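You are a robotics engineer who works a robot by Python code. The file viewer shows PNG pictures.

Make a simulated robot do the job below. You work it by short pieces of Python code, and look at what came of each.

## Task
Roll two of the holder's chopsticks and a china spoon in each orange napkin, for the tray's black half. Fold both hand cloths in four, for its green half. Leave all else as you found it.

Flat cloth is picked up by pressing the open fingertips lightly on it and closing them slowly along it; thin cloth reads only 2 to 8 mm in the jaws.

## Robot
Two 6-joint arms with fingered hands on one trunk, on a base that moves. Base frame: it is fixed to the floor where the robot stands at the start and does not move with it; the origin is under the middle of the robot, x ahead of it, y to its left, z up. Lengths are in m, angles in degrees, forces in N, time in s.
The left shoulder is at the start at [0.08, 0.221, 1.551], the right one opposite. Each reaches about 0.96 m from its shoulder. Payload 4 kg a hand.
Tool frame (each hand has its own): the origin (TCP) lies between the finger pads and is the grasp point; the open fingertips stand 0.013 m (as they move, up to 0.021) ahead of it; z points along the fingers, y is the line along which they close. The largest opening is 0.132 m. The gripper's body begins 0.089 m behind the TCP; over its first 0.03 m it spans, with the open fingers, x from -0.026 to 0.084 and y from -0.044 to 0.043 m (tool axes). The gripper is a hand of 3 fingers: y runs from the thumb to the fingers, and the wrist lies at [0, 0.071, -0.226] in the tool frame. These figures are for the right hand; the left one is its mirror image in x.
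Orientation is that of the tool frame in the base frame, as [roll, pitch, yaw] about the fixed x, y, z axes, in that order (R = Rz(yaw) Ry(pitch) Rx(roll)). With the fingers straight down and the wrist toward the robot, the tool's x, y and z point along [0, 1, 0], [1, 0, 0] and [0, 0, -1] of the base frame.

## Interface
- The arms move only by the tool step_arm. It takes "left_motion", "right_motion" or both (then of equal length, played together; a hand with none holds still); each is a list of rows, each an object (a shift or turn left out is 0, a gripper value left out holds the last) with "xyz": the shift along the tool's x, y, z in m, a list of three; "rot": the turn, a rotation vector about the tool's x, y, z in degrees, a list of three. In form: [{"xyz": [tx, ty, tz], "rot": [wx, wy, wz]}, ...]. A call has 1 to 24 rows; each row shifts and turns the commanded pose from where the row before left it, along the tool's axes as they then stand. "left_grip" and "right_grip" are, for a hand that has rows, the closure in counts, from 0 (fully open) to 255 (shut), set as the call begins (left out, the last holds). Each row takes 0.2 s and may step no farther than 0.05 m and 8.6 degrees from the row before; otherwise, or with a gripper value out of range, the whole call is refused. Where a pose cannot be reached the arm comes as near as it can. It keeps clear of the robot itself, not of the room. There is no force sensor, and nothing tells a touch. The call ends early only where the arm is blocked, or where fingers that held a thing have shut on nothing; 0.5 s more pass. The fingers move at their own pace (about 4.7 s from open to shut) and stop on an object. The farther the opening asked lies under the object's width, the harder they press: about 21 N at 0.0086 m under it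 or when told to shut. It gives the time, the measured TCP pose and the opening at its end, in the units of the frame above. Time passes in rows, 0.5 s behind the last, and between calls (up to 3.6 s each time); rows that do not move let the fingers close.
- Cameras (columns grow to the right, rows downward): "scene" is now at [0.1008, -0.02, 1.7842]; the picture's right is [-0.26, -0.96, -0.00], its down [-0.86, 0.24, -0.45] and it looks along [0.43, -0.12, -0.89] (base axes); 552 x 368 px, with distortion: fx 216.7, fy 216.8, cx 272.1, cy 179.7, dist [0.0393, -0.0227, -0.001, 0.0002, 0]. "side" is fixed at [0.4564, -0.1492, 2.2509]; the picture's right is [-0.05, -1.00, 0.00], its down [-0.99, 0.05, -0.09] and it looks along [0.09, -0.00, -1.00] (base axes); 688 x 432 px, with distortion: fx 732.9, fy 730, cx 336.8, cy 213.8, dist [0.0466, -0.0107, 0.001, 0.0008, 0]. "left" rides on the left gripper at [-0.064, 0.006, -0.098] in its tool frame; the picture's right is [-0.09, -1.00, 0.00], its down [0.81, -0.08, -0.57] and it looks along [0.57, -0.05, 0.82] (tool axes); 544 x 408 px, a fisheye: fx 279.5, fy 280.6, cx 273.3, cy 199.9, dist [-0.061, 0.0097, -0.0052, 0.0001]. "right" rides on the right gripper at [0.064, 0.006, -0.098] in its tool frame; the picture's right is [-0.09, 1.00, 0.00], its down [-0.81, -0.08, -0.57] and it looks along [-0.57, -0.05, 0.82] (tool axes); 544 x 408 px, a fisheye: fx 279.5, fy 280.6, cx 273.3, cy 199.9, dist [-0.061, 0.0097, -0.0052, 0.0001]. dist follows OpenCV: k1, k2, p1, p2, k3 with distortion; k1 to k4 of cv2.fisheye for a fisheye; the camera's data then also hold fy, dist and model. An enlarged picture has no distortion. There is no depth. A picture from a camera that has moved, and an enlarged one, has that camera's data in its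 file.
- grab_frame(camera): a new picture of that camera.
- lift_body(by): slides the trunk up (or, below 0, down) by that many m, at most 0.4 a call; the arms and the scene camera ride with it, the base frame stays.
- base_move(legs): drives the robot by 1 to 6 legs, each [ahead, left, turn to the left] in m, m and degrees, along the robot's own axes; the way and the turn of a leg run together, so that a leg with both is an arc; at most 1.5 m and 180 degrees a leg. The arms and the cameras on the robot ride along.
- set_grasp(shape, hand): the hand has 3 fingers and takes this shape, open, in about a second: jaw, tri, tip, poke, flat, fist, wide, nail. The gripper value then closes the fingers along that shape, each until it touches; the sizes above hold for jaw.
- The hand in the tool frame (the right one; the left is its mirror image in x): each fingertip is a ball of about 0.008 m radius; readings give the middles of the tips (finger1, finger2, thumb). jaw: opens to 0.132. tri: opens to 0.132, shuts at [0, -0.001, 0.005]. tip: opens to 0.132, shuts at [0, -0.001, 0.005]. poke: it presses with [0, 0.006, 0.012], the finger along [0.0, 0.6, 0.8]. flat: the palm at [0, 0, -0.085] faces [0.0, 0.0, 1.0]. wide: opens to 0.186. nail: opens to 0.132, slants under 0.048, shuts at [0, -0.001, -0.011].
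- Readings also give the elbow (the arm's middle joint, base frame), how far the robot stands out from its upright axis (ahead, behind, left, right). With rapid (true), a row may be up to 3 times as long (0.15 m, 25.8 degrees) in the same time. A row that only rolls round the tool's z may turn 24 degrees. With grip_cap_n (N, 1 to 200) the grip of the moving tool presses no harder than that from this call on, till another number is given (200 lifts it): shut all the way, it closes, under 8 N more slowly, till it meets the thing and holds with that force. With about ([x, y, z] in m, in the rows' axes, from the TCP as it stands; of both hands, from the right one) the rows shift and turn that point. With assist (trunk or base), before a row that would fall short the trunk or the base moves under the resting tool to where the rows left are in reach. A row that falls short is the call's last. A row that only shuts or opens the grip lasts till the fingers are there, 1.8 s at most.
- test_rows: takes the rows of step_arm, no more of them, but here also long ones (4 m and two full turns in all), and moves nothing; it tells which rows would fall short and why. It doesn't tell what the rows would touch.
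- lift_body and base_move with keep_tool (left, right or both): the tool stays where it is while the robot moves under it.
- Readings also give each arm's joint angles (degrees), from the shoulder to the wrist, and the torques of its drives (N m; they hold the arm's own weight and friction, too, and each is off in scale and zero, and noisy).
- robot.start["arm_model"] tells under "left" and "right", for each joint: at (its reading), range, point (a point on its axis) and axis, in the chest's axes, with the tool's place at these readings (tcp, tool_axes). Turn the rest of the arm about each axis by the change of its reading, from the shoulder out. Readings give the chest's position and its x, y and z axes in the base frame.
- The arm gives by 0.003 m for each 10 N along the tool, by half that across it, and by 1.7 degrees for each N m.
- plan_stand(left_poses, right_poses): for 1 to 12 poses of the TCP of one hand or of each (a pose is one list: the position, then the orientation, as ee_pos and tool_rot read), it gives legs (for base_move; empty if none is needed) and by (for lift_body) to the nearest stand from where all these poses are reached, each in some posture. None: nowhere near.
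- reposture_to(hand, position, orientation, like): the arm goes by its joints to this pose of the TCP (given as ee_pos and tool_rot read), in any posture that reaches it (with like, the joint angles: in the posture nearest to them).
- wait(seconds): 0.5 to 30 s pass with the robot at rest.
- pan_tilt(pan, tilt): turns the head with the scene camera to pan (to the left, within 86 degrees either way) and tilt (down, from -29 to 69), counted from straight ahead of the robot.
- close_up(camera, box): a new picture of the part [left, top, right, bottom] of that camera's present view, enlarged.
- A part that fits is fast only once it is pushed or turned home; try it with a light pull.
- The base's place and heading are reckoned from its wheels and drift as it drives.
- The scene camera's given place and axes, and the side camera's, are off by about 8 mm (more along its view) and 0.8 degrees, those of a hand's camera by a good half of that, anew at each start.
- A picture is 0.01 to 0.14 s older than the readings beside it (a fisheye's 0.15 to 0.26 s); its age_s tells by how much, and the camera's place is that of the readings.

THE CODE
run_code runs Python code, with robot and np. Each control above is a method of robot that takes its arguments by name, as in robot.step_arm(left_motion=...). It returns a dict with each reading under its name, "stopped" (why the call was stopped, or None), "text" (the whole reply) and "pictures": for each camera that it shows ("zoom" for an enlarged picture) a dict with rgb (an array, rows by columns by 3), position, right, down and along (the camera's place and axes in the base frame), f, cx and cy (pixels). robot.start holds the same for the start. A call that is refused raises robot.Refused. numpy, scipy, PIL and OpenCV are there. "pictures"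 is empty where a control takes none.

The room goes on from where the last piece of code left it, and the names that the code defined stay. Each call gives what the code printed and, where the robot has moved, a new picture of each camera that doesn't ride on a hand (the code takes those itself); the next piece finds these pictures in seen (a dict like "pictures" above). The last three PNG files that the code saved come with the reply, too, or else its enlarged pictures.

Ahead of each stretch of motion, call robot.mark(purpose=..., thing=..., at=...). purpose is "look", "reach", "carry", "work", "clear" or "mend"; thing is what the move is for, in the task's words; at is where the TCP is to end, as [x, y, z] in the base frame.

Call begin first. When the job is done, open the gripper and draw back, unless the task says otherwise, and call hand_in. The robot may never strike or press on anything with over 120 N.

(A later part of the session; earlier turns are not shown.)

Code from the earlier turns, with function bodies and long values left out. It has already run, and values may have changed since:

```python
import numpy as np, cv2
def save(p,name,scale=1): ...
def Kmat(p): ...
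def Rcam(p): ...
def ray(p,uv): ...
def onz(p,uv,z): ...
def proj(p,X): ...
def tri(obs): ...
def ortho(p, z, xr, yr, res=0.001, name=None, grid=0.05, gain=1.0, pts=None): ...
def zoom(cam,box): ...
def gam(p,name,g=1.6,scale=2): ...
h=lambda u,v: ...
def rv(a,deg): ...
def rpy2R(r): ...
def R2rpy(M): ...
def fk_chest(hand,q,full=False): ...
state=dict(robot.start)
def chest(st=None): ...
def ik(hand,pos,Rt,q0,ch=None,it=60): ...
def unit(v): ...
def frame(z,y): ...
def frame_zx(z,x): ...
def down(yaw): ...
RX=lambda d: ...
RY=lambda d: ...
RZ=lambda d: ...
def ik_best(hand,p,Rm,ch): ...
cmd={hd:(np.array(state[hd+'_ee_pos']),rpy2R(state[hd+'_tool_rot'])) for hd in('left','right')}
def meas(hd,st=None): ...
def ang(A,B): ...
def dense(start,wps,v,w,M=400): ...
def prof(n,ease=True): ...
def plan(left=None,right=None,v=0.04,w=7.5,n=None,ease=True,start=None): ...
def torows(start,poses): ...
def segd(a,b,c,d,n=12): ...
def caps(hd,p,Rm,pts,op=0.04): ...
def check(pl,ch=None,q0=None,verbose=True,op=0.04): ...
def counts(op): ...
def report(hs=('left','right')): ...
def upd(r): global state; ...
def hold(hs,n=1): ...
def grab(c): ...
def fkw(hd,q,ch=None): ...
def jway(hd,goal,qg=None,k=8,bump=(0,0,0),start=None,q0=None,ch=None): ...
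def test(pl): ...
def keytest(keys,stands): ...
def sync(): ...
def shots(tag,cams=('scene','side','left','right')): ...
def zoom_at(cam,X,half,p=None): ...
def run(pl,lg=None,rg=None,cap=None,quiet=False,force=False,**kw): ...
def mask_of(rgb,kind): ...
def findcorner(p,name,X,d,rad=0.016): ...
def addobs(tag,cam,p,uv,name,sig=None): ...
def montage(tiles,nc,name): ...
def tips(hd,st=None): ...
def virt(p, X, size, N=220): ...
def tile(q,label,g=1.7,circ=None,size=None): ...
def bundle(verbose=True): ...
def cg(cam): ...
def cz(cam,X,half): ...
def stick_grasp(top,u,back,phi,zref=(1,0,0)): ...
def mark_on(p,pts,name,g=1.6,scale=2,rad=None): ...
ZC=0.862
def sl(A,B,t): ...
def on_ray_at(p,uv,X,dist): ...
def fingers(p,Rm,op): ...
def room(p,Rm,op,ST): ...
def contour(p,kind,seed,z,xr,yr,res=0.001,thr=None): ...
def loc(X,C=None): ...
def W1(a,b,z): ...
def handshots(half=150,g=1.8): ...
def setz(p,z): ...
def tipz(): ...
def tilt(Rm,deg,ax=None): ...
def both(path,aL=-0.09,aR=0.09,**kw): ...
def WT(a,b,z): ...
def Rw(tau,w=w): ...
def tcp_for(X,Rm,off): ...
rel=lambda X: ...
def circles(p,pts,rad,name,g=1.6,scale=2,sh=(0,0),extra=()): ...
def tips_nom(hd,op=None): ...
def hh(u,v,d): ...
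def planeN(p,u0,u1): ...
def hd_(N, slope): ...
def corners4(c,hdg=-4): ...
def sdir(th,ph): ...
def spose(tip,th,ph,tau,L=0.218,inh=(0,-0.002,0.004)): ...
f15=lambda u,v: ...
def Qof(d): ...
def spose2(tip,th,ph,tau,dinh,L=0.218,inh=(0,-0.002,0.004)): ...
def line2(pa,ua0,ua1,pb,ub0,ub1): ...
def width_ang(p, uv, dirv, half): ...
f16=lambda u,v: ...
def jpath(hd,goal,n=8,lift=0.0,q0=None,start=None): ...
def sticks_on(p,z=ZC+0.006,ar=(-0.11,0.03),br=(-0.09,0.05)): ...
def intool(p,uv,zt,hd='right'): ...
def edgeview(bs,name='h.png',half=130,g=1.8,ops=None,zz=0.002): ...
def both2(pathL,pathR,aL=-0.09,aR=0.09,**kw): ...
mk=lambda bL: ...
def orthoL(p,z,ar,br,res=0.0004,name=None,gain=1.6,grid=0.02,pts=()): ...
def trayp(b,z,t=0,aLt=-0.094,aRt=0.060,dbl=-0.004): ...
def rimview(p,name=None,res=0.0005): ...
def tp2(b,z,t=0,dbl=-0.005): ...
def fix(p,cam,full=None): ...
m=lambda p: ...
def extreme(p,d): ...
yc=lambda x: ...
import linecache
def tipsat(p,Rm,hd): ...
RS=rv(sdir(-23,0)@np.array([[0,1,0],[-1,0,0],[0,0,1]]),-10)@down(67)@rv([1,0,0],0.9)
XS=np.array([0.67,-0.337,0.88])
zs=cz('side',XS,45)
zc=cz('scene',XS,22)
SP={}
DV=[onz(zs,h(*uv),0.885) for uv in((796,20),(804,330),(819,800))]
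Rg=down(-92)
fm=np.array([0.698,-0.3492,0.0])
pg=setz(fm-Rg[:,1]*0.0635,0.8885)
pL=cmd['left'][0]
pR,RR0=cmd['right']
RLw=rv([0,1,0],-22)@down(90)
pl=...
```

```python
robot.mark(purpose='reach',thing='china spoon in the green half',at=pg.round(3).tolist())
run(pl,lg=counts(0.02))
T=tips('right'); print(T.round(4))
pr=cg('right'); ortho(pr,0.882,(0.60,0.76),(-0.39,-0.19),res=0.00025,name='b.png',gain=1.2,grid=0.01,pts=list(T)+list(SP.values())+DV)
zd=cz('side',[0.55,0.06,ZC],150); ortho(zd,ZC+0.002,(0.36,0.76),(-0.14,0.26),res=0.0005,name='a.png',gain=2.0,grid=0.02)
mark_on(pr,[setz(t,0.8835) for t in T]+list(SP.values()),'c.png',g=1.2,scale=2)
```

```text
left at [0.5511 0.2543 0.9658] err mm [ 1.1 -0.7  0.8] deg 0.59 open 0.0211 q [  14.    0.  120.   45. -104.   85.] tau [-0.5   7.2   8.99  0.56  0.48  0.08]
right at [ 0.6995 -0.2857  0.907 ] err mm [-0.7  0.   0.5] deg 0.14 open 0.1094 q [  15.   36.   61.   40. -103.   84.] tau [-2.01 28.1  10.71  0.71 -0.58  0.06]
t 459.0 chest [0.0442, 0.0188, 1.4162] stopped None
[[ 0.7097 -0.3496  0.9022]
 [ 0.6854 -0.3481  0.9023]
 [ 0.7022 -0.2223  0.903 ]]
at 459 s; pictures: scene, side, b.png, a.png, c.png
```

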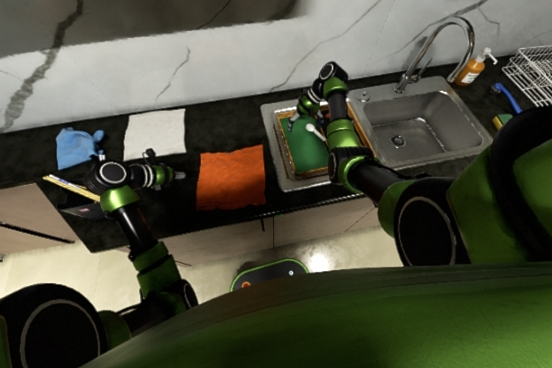

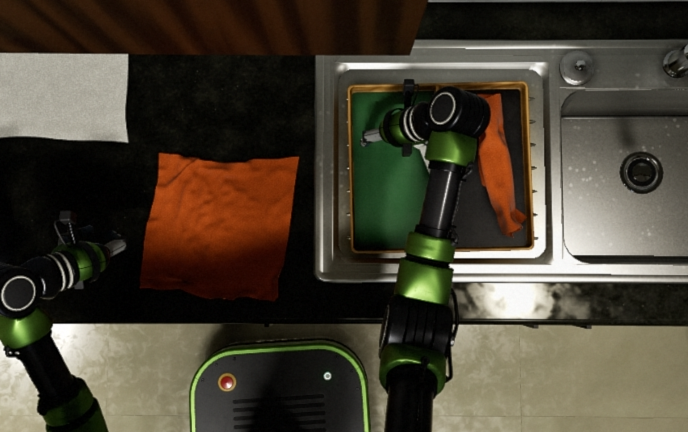

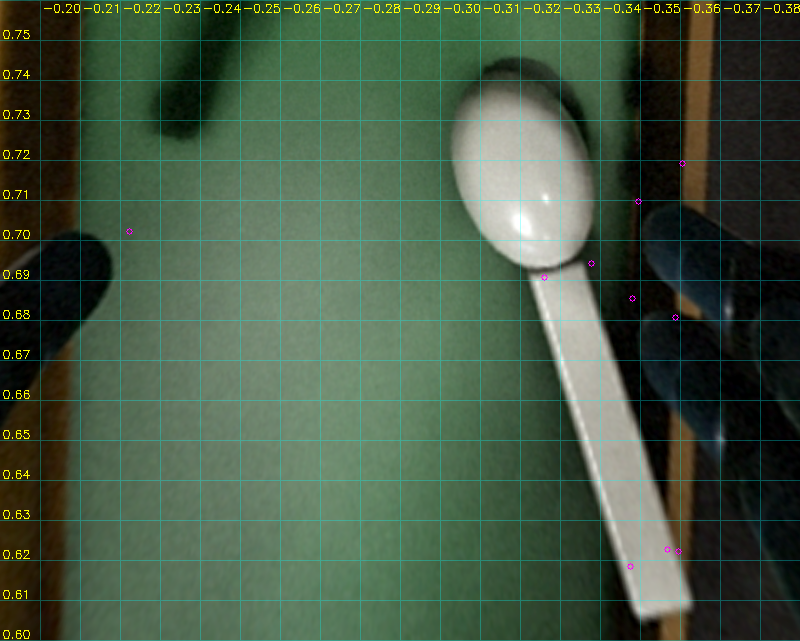

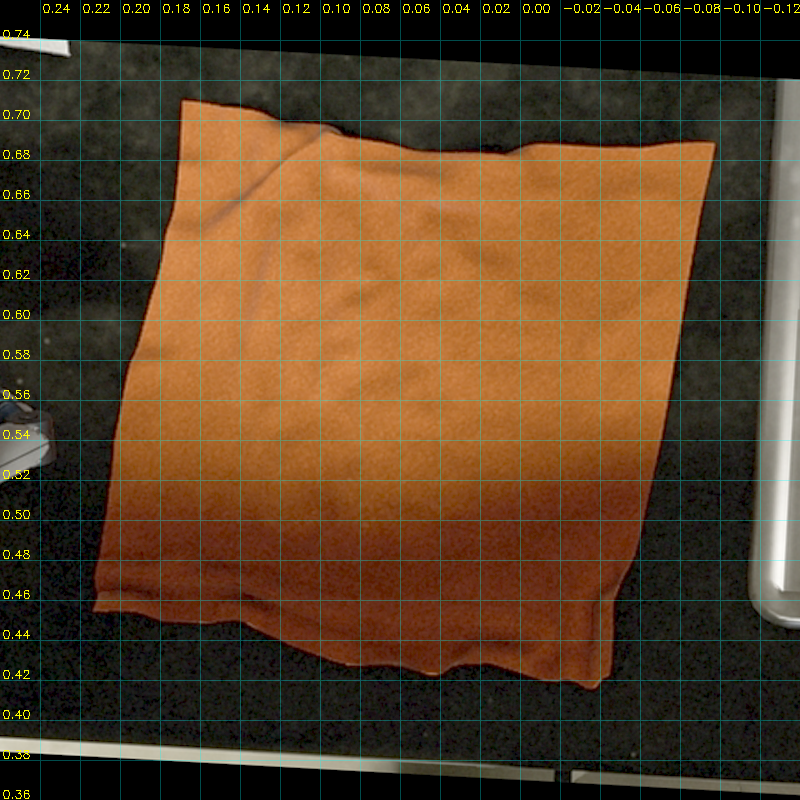

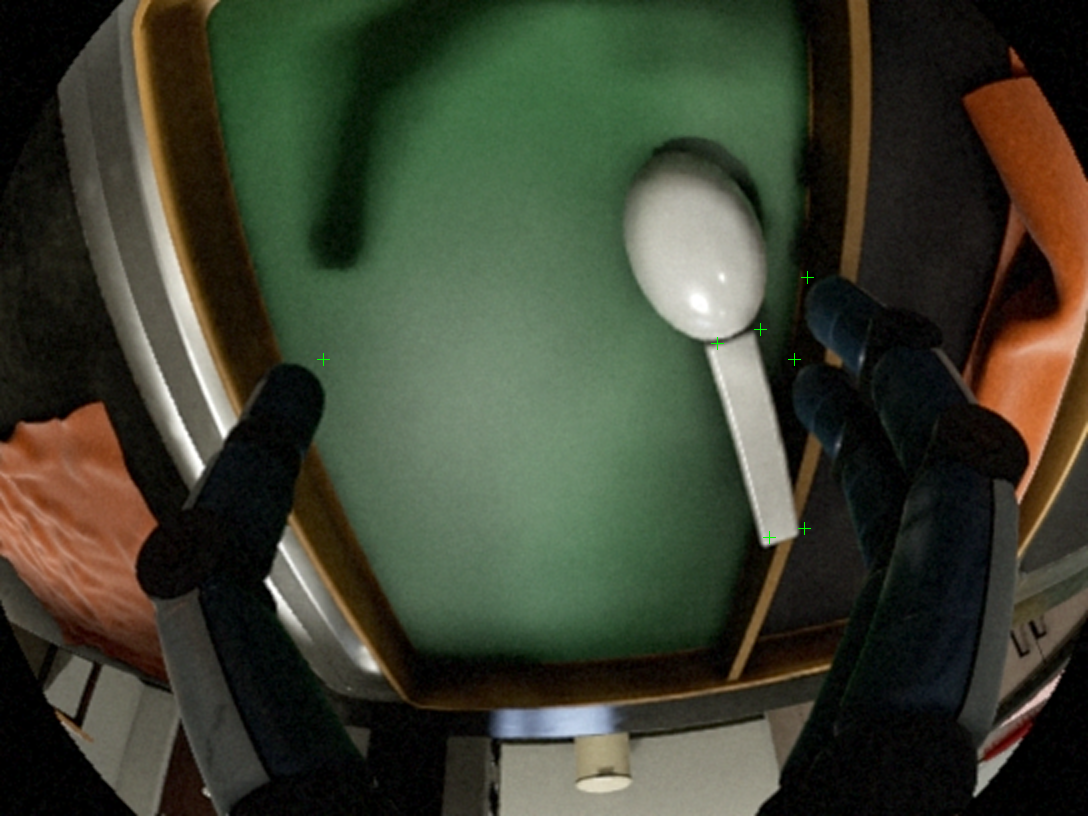

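```python
sync(); pm=cmd['right'][0]
pg=np.array([pm[0]+0.001,pm[1]+0.0015,0.8878])
run(plan(right=[(pg,Rg)],v=0.008),quiet=True); report(['right'])
robot.mark(purpose='work',thing='china spoon, raked off the divider',at=setz(pg,0.882).round(3).tolist())
pl={'right':[(setz(pg+[0,0.001*i,0],z),Rg) for i,z in enumerate((0.8878,0.8872,0.886,0.8846,0.8834,0.8824,0.8818,0.8816))]}
run(pl,rg=counts(0.060),cap=10)
T=tips('right'); print(T.round(4))
pr=cg('right'); ortho(pr,0.875,(0.58,0.77),(-0.39,-0.19),res=0.00025,name='b.png',gain=1.2,grid=0.01,pts=list(T))
mark_on(pr,list(T),'c.png',g=1.2,scale=2)
```

```text
right at [ 0.7003 -0.2846  0.8881] err mm [-0.2 -0.4  0.3] deg 0.10 open 0.1094 q [  15.   36.   57.   40. -100.   82.] tau [-1.410e+00  2.904e+01  1.019e+01  5.700e-01 -3.800e-01  2.000e-02]
t 459.9 chest [0.0442, 0.0188, 1.4162] stopped None
right at [ 0.7015 -0.2794  0.8861] err mm [ 1.  -2.2  4.5] deg 0.79 open 0.0611 q [  14.   36.   57.   39. -100.   82.] tau [-3.45 22.44  6.09  1.41 -0.4  -0.05]
t 463.2 chest [0.0427, 0.0188, 1.4163] stopped None
[[ 0.7115 -0.3195  0.8815]
 [ 0.6876 -0.3178  0.8815]
 [ 0.7032 -0.2403  0.8815]]
at 463 s; pictures: scene, side, b.png, c.png
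```

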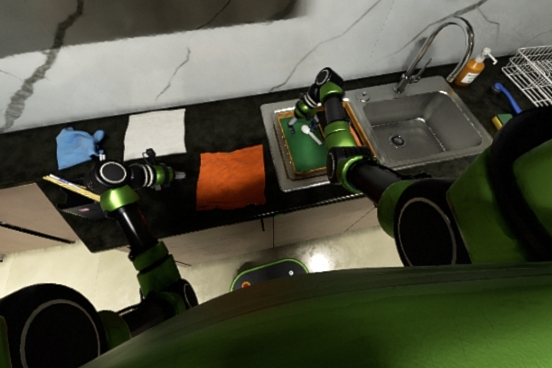

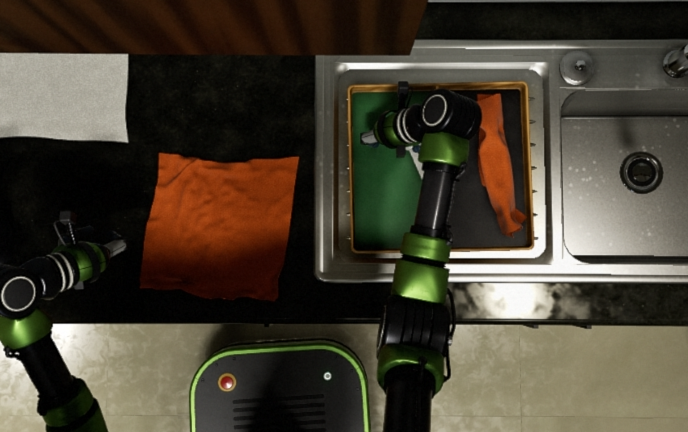

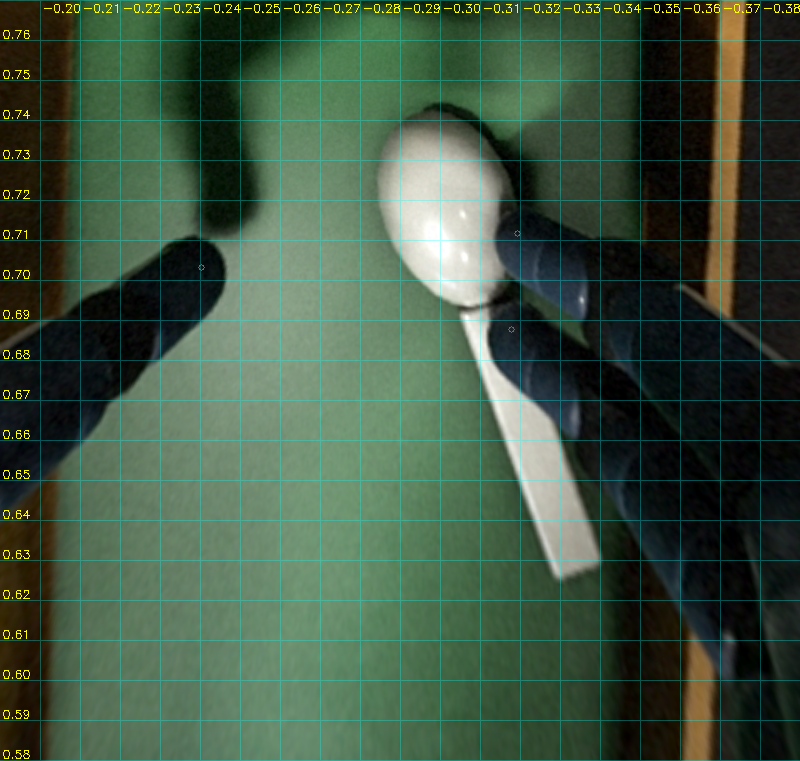

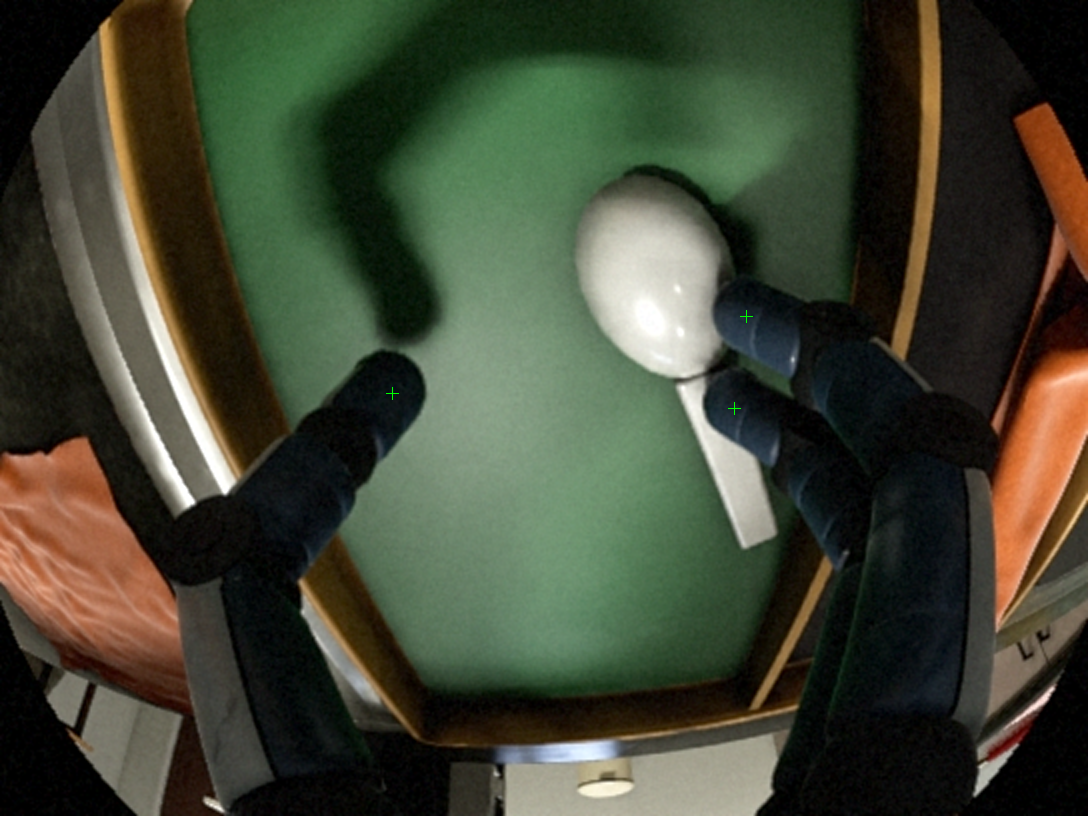

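```python
pm=meas('right')[0]
run(plan(right=[(np.array([0.701,-0.2775,0.8852]),Rg),(np.array([0.699,-0.257,0.8850]),Rg)],v=0.007))
T=tips('right'); print(T.round(4))
pr=cg('right'); ortho(pr,0.873,(0.58,0.77),(-0.39,-0.19),res=0.00025,name='b.png',gain=1.2,grid=0.01,pts=list(T))
mark_on(pr,list(T),'c.png',g=1.2,scale=2)
```

```text
right at [ 0.6996 -0.2577  0.8865] err mm [ 0.6 -0.7  1.5] deg 0.46 open 0.0592 q [ 12.  34.  60.  40. -99.  85.] tau [-2.64 24.49  8.42  1.06 -0.74  0.09]
t 464.6 chest [0.0435, 0.0189, 1.4162] stopped None
[[ 0.71   -0.295   0.881 ]
 [ 0.6865 -0.2952  0.8805]
 [ 0.7012 -0.2186  0.8821]]
at 465 s; pictures: scene, side, b.png, c.png
```

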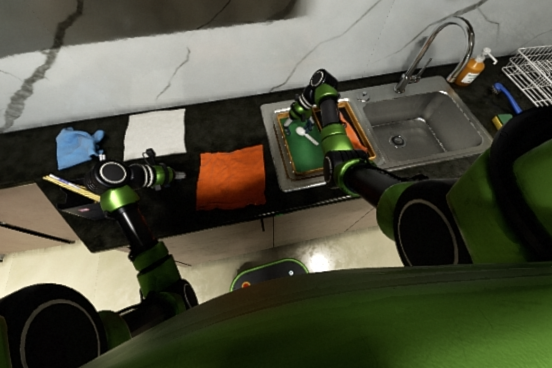

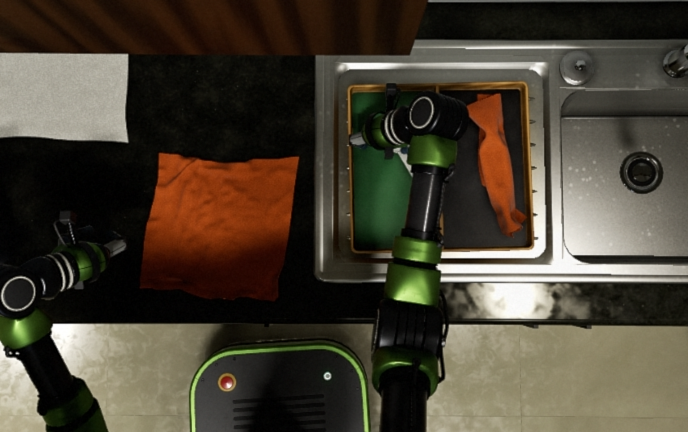

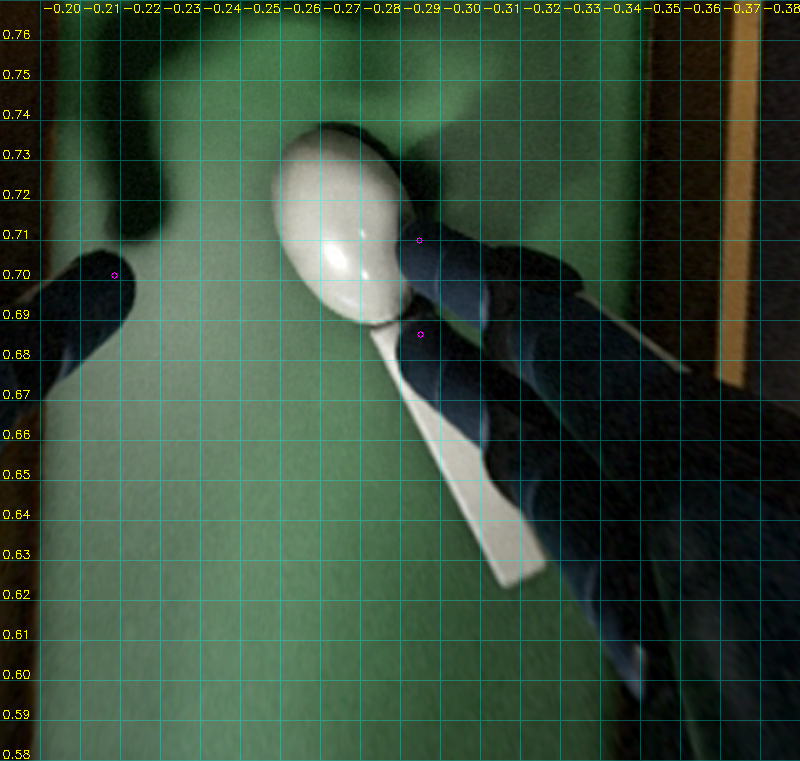

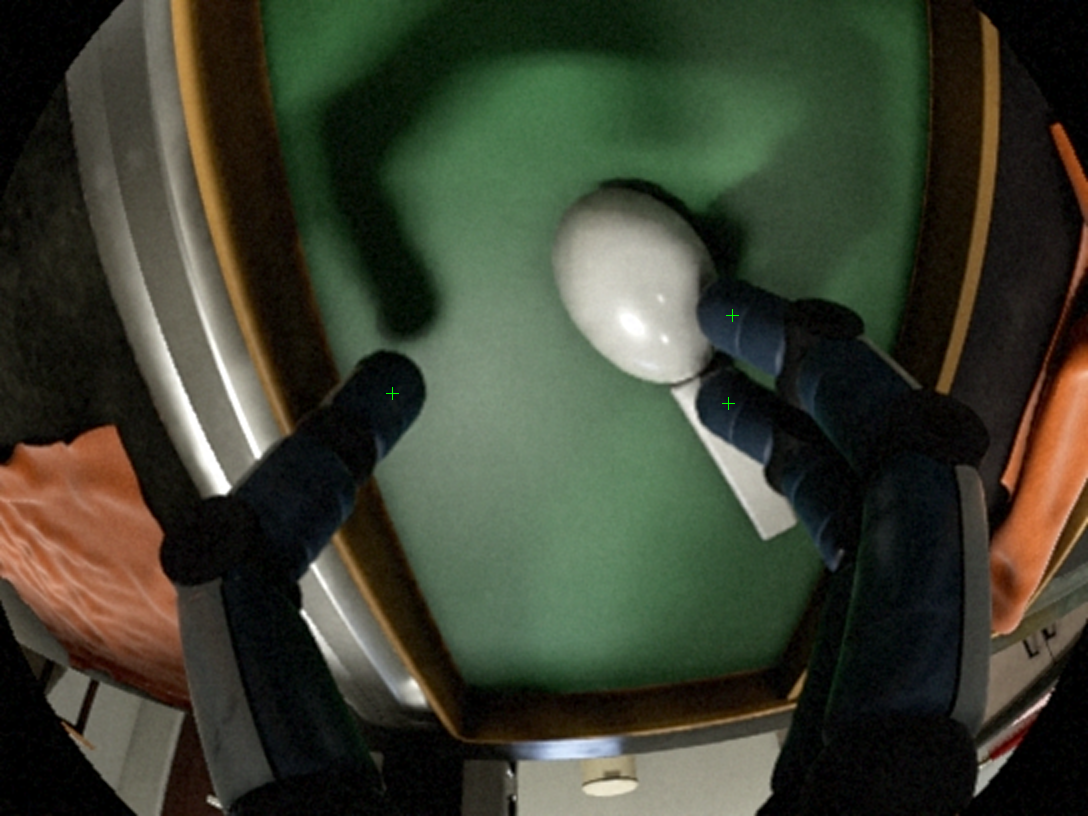

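```python
hs=27.0; us=sdir(hs,0); nk=np.array([0.690,-0.2885,0])
sp2=setz(nk-us*0.022,0.881); Rs2=down(hs-90)
robot.mark(purpose='reach',thing='china spoon\'s handle',at=sp2.round(3).tolist())
pm=cmd['right'][0]
pl=plan(right=[(pm+[-0.001,-0.005,0.009],Rg),(sp2+[0.004,0.008,0.014],sl(Rg,Rs2,0.85)),(sp2+[0,0,0.011],Rs2)],n=6); check(pl,op=0.03)
run(pl,rg=counts(0.030))
T=tips('right'); print(T.round(4))
pr=cg('right'); ortho(pr,0.873,(0.58,0.77),(-0.39,-0.19),res=0.00025,name='b.png',gain=1.2,grid=0.01,pts=list(T))
mark_on(pr,[setz(t,0.875) for t in T],'c.png',g=1.2,scale=2)
```

```text
right 6 rows; ik err 0.0082 2.1 qmin [  13.   35.   53.   32. -115.   56.] qmax [  16.   38.   58.   40. -101.   83.] end [  16.   38.   53.   32. -115.   56.] dq 7.0
   near: {}
Traceback (most recent call last):
  File "code263", line 6, in <module>
    run(pl,rg=counts(0.030))
    ~~~^^^^^^^^^^^^^^^^^^^^^
  File "code17", line 9, in run
    if 'every row is in reach' not in t and not force: raise RuntimeError('not run: '+t[:700])
                                                       ^^^^^^^^^^^^^^^^^^^^^^^^^^^^^^^^^^^^^^^
RuntimeError: not run: right hand would fall short: row 5, 6 (row 5: joint 5 at its end (1 is at the shoulder); short by 0.005 m and 2.0 degrees; the last pose is in reach with the trunk moved by 0.05 m; with assist the robot looks for a place from which the rows are in reach)
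right fingertips at the last pose, as now bent (base frame): [[0.698, -0.326, 0.886], [0.677, -0.338, 0.886], [0.653, -0.264, 0.888]]
at 465 s; pictures: scene, side
```

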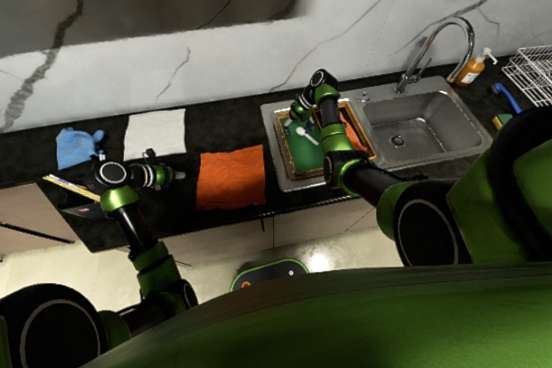

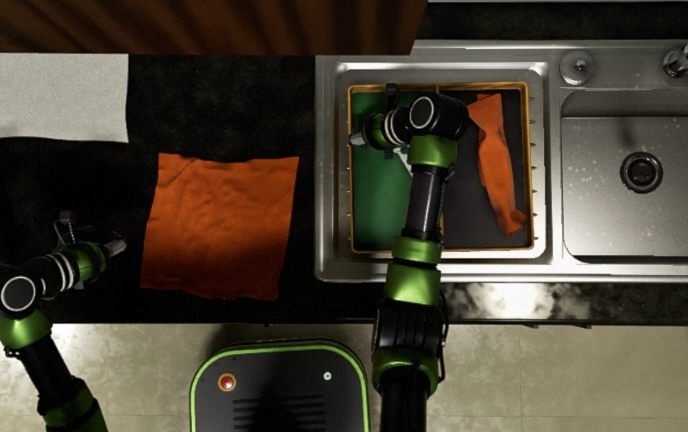

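```python
Rs2=down(-68)@rv([0,1,0],3.5); print(Rs2[:,2])
pl=plan(right=[(pm+[-0.001,-0.005,0.009],Rg),(sp2+[0.004,0.008,0.014],sl(Rg,Rs2,0.85)),(sp2+[0,0,0.011],Rs2)],n=6); check(pl,op=0.03)
run(pl,rg=counts(0.030))
T=tips('right'); print(T.round(4))
pr=cg('right'); ortho(pr,0.873,(0.58,0.77),(-0.39,-0.19),res=0.00025,name='b.png',gain=1.2,grid=0.01,pts=list(T))
mark_on(pr,[setz(t,0.875) for t in T],'c.png',g=1.2,scale=2)
```

```text
[ 0.05660322  0.02286919 -0.9981348 ]
right 6 rows; ik err 0.0000 0.0 qmin [  13.   35.   59.   36. -115.   59.] qmax [  17.   35.   60.   40. -101.   83.] end [  17.   35.   59.   36. -115.   59.] dq 6.0
   near: {}
right at [ 0.6708 -0.2986  0.8919] err mm [ 0.4 -0.1 -0.1] deg 0.17 open 0.031 q [  17.   34.   61.   36. -115.   60.] tau [-1.670e+00  2.802e+01  9.830e+00  4.900e-01 -5.600e-01  2.000e-02]
t 466.5 chest [0.0441, 0.0188, 1.4162] stopped None
[[ 0.6902 -0.3159  0.8882]
 [ 0.6687 -0.3242  0.8857]
 [ 0.6632 -0.2758  0.8879]]
at 466 s; pictures: scene, side, b.png, c.png
```

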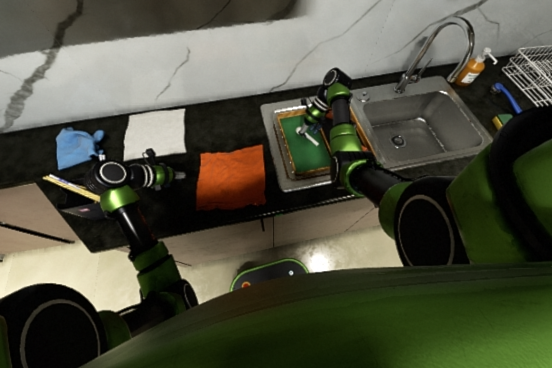

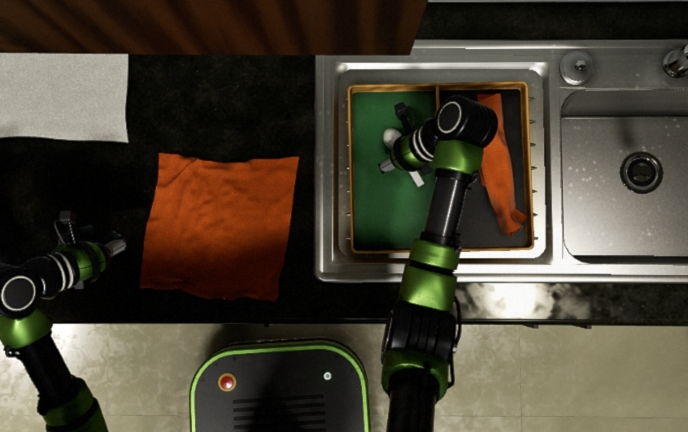

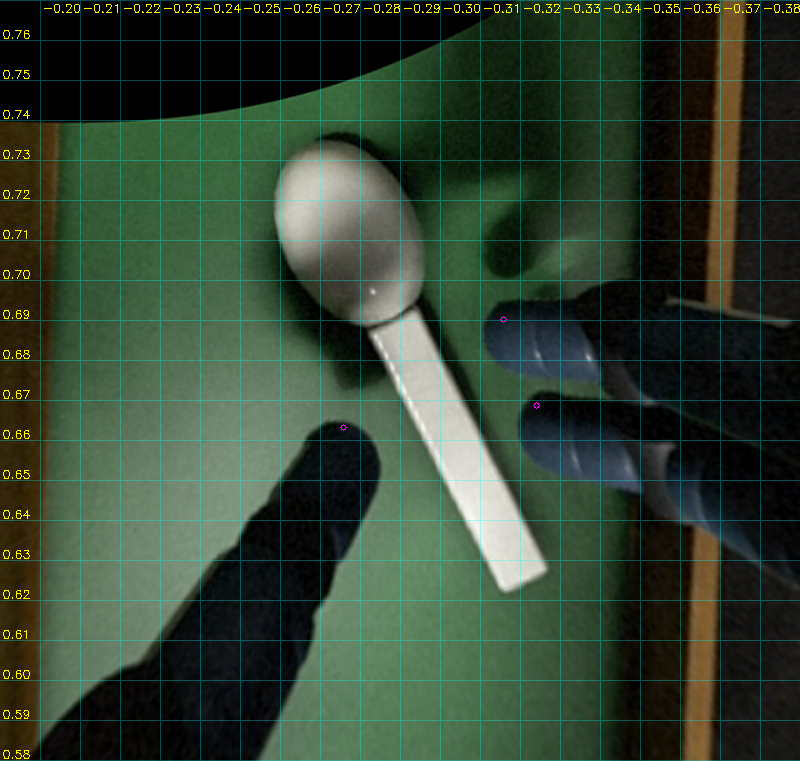

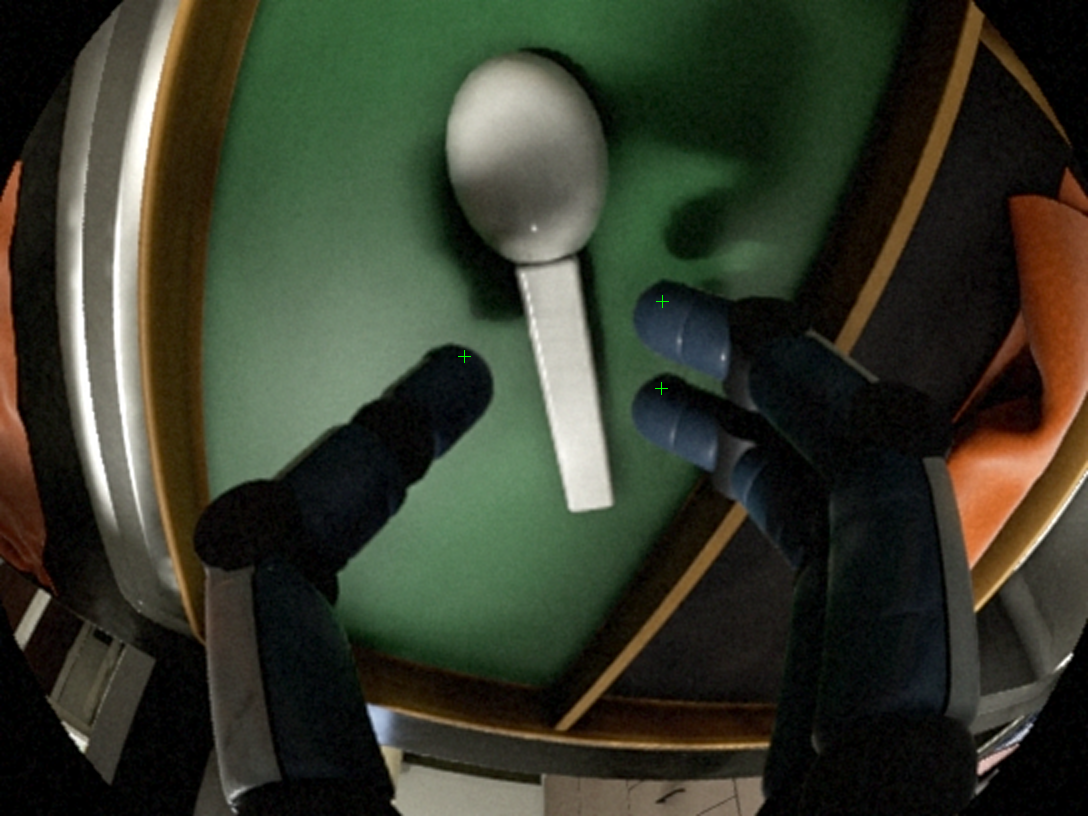

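```python
sync()
Rs2=down(-71)@rv([0,1,0],1.5)@rv([1,0,0],-1.2); sp2=setz(nk-us*0.0205+[0,0.0005,0],0.8803)
print(tipsat(sp2,Rs2,'right').round(4))
pl=plan(right=[(sp2+[0,0,0.005],Rs2),(sp2,Rs2)],v=0.006); check(pl,op=0.03)
run(pl); print(tipz()[1])
run(hold(['right']),rg=255,cap=10)
print(state['right_fingertips'])
z_=cz('right',sp2,170); mark_on(z_,list(tips('right')),'b.png',g=1.2,scale=1.5)
```

```text
[[ 0.6901 -0.3157  0.8767]
 [ 0.6681 -0.323   0.8751]
 [ 0.6652 -0.2743  0.8757]]
right 2 rows; ik err 0.0000 0.0 qmin [  16.   35.   57.   35. -113.   62.] qmax [  16.   35.   58.   35. -112.   62.] end [  16.   35.   57.   35. -112.   62.] dq 1.0
   near: {}
right at [ 0.6716 -0.2972  0.8803] err mm [-0.1  0.1  0. ] deg 0.30 open 0.031 q [  16.   34.   59.   35. -113.   62.] tau [-1.88 27.67 10.07  0.5  -0.54 -0.08]
t 467.4 chest [0.044, 0.0187, 1.4162] stopped None
[0.8686, 0.8671, 0.8678]
right at [ 0.6716 -0.297   0.8807] err mm [-0.1  0.3  0.4] deg 0.25 open 0.009 q [  16.   34.   59.   35. -113.   63.] tau [-1.83 26.93 10.03  0.56 -0.66  0.04]
t 468.9 chest [0.0439, 0.0188, 1.4162] stopped None
[[0.0119, 0.01, 0.0052], [-0.0116, 0.012, 0.005], [-0.0003, -0.0118, 0.0032]]
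at 469 s; pictures: scene, side, b.png
```

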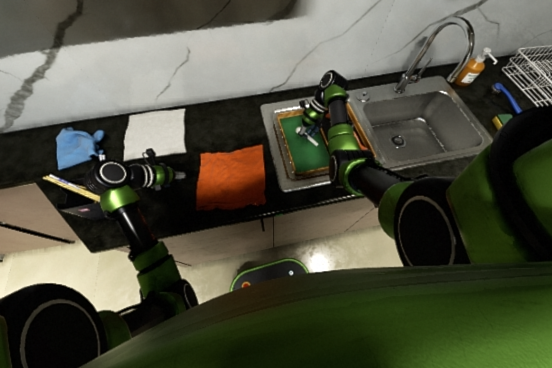

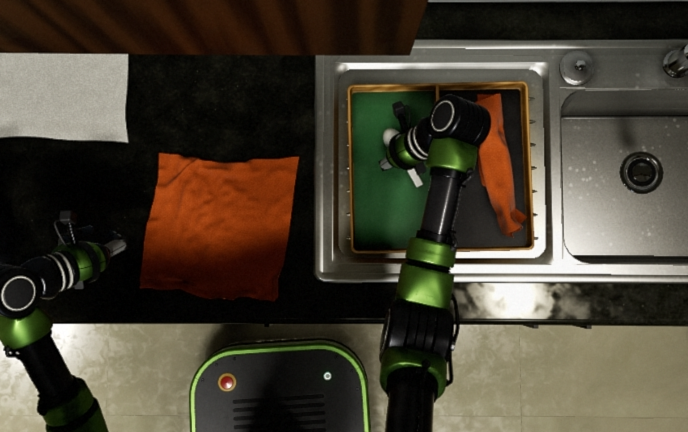

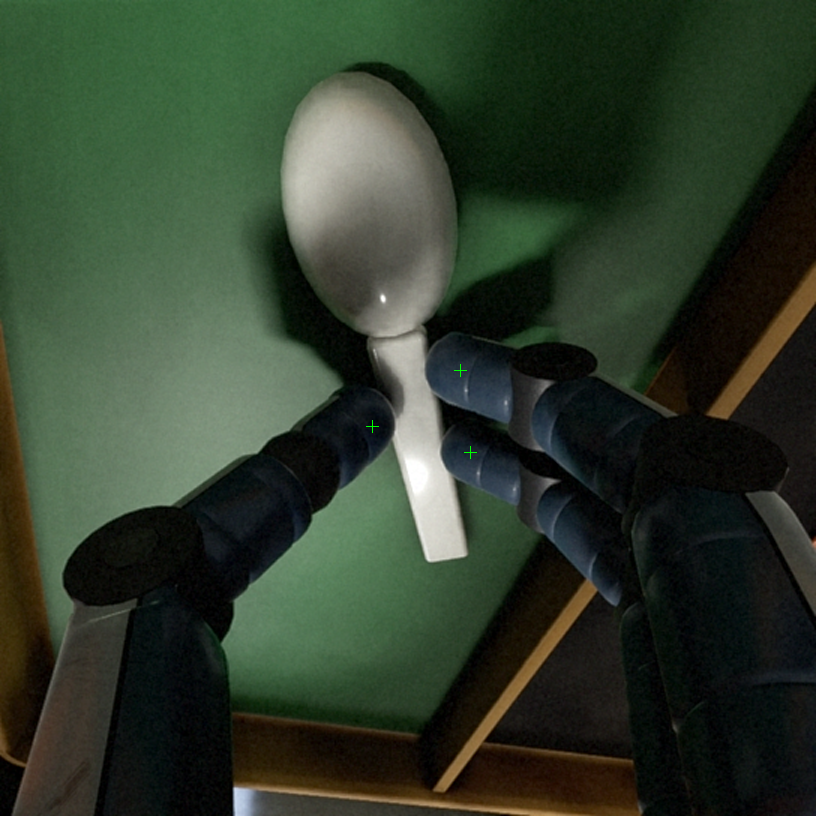

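```python
zd=cz('side',[0.56,0.06,ZC],160)
K2=contour(zd,'N',[0.56,0.06],ZC+0.001,(0.38,0.73),(-0.14,0.26))
hN=-10.8; e1=sdir(hN,0); e2=np.array([-e1[1],e1[0],0]); C1=np.array([0.566,0.062,ZC])
l=loc(K2)
for a in(-0.11,-0.09,-0.045,0,0.045,0.09,0.11):
    s=l[abs(l[:,0]-a)<0.002,1]; print('a',a,s.min().round(4),s.max().round(4))
for b in(-0.11,-0.08,-0.05,-0.015,0.03,0.08,0.11):
    s=l[abs(l[:,1]-b)<0.002,0]; print('b',b,s.min().round(4),s.max().round(4))
RL=down(90+hN); RR=down(-90+hN)
sync(); pm,Rm=cmd['right']
A=intool(z_,f15(352,71),0.003); B=intool(z_,f15(446,559),0.011); N_=intool(z_,f15(398,337),0.006); print(A,N_,B)
dsk=np.degrees(np.arctan2(A[1]-B[1],A[0]-B[0])); print('skew',dsk)
Rr=down(-90+hN+dsk)@rv([0,1,0],1.5)@rv([1,0,0],-1.2); spl=W1(0.0,-0.0152,0.0165)
print('spoon ends',loc(spl+Rr@A),loc(spl+Rr@B))
robot.mark(purpose='carry',thing='china spoon to the second napkin',at=spl.round(3).tolist())
Rm1=rv([0,0,1],-8)@Rs2
pl=plan(right=[(sp2+[0,0,0.008],rv([0,0,1],-1)@Rs2),(sp2+[0,0.002,0.03],Rm1)],v=0.008); check(pl,op=0.01)
run(pl); print(state['right_fingertips'])
z_=cz('right',cmd['right'][0],170); mark_on(z_,list(tips('right')),'b.png',g=1.2,scale=1.5)
```

```text
a -0.11 -0.1312 0.1308
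a -0.09 -0.1279 0.1314
a -0.045 -0.1339 0.1351
a 0 -0.1361 0.1324
a 0.045 -0.1353 0.1296
a 0.09 -0.1346 0.1298
a 0.11 -0.1341 0.1322
b -0.11 -0.129 0.1475
b -0.08 -0.1282 0.1397
b -0.05 -0.1363 0.136
b -0.015 -0.139 0.1244
b 0.03 -0.136 0.1209
b 0.08 -0.1346 0.1209
b 0.11 -0.1353 0.1239
[ 0.06865358 -0.00641446  0.003     ] [ 0.02084814 -0.00340016  0.006     ] [-0.0579143   0.00459791  0.011     ]
skew -4.9726496301804755
spoon ends [ 0.0690039  -0.01482965] [-0.05781069 -0.01501553]
right 4 rows; ik err 0.0000 0.0 qmin [  16.   33.   59.   35. -113.   64.] qmax [  16.   35.   65.   38. -112.   73.] end [  16.   33.   65.   38. -112.   73.] dq 3.0
   near: {}
NOTE ['stopped in row 4 (right hand): the held thing left the tool; the commanded pose is now the measured one']
STOPPED stopped in row 4 (right hand): the held thing left the tool; the commanded pose is now the measured one
right at [ 0.6722 -0.2958  0.9099] err mm [ 0.5 -0.5 -0.4] deg 0.10 open 0.0 q [  16.   33.   67.   38. -113.   73.] tau [-1.5  28.21 10.78  0.65 -0.57  0.04]
t 470.3 chest [0.044, 0.0188, 1.4162] stopped stopped in row 4 (right hand): the held thing left the tool; the commanded pose is now the measured one
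Traceback (most recent call last):
  File "code266", line 18, in <module>
    run(pl); print(state['right_fingertips'])
    ~~~^^^^
  File "code17", line 21, in run
    raise RuntimeError('call ended early')
RuntimeError: call ended early
at 470 s; pictures: scene, side, 1467_zoom.png
```

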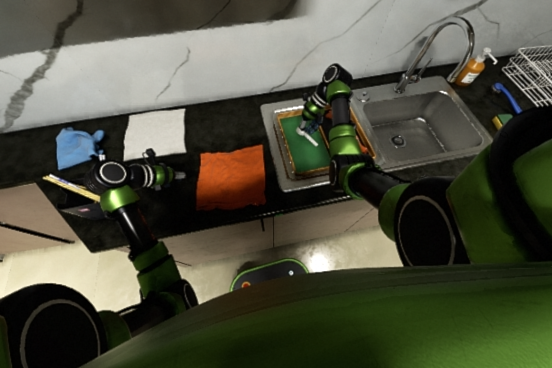

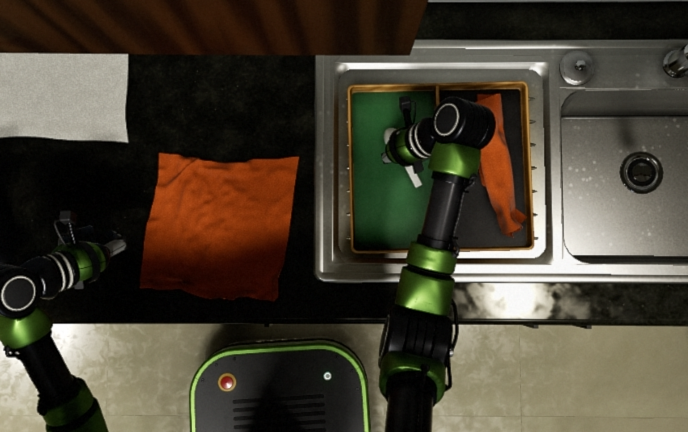

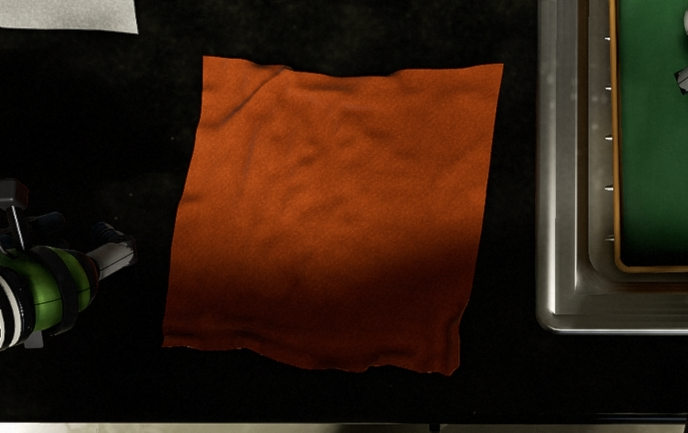

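```python
pr=cg('right'); ortho(pr,0.873,(0.58,0.77),(-0.39,-0.19),res=0.00025,name='b.png',gain=1.2,grid=0.01,pts=list(tips('right')))
zc=cz('scene',np.array([0.675,-0.295,0.875]),18); gam(zc,'a.png',1.1,2)
z_=cz('right',np.array([0.675,-0.295,0.875]),130); gam(z_,'c.png',1.1,2)
```

```text
at 470 s; pictures: b.png, a.png, c.png
```

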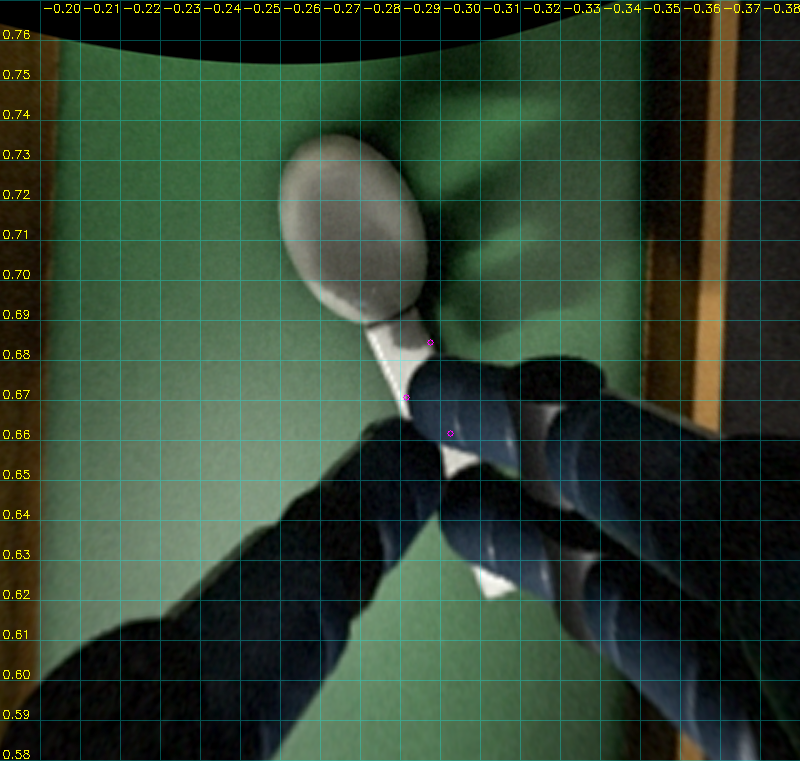

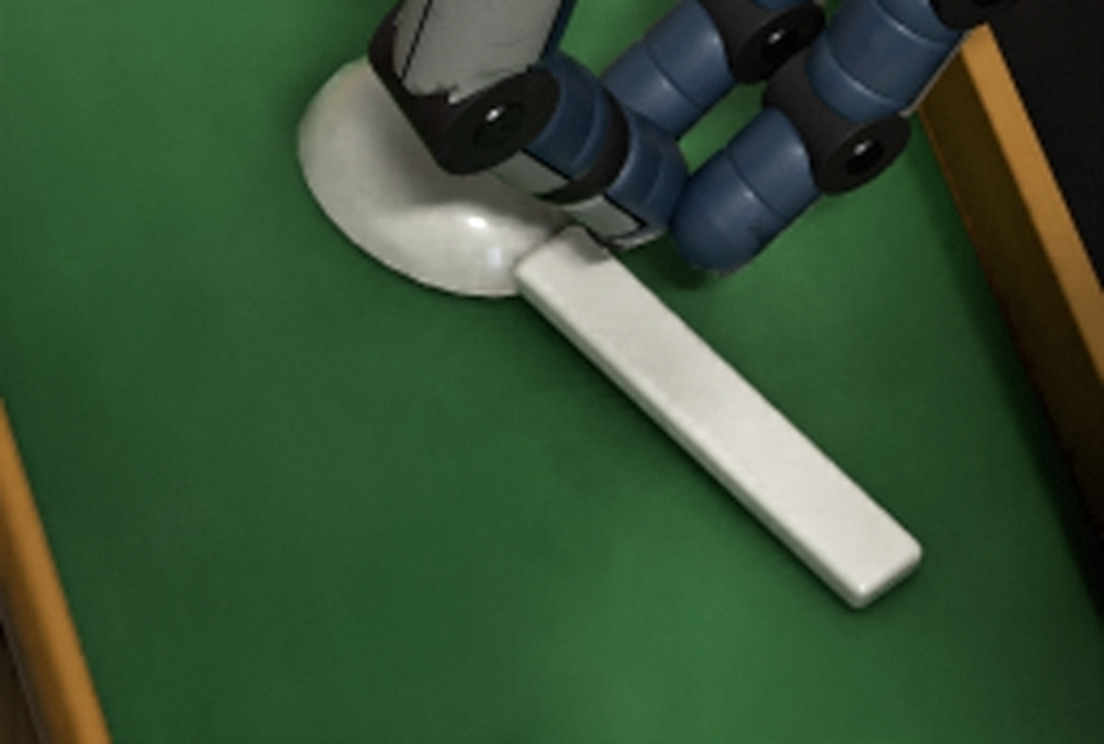

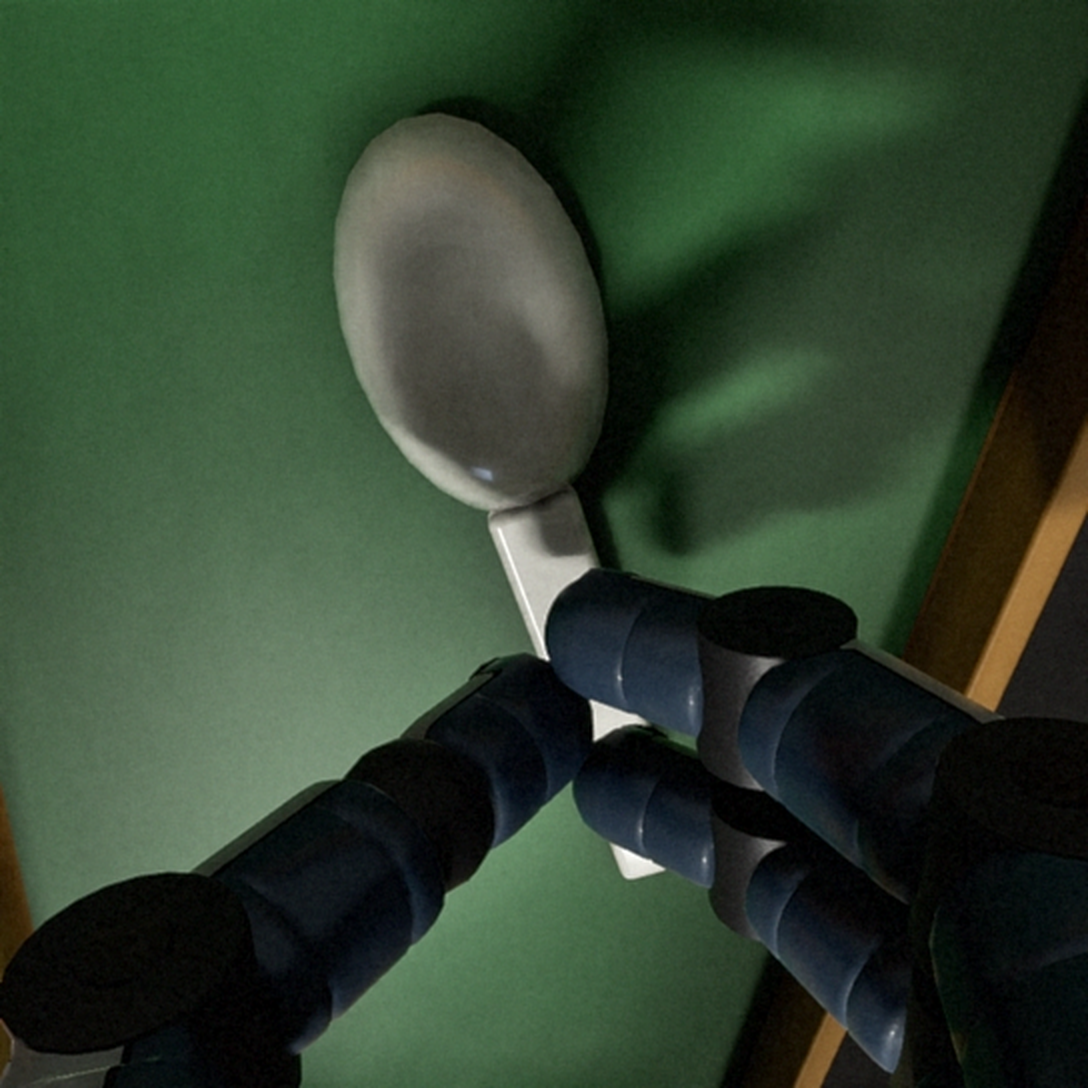

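```python
print(tri([(zc,h(518,265)),(z_,h(493,515))])); print(tri([(zc,h(572,230)),(z_,h(570,490))])); print(tri([(zc,h(858,595)),(z_,h(626,876))]))
zs=cz('side',np.array([0.65,-0.305,0.875]),30); gam(zs,'a.png',1.1,2)
```

```text
(array([ 0.68736748, -0.28345372,  0.87194318]), [0.0012, 0.0012])
(array([ 0.69204201, -0.29433132,  0.87110374]), [0.001, 0.001])
(array([ 0.6167728 , -0.31395918,  0.86844083]), [0.0009, 0.0009])
at 470 s; pictures: a.png
```

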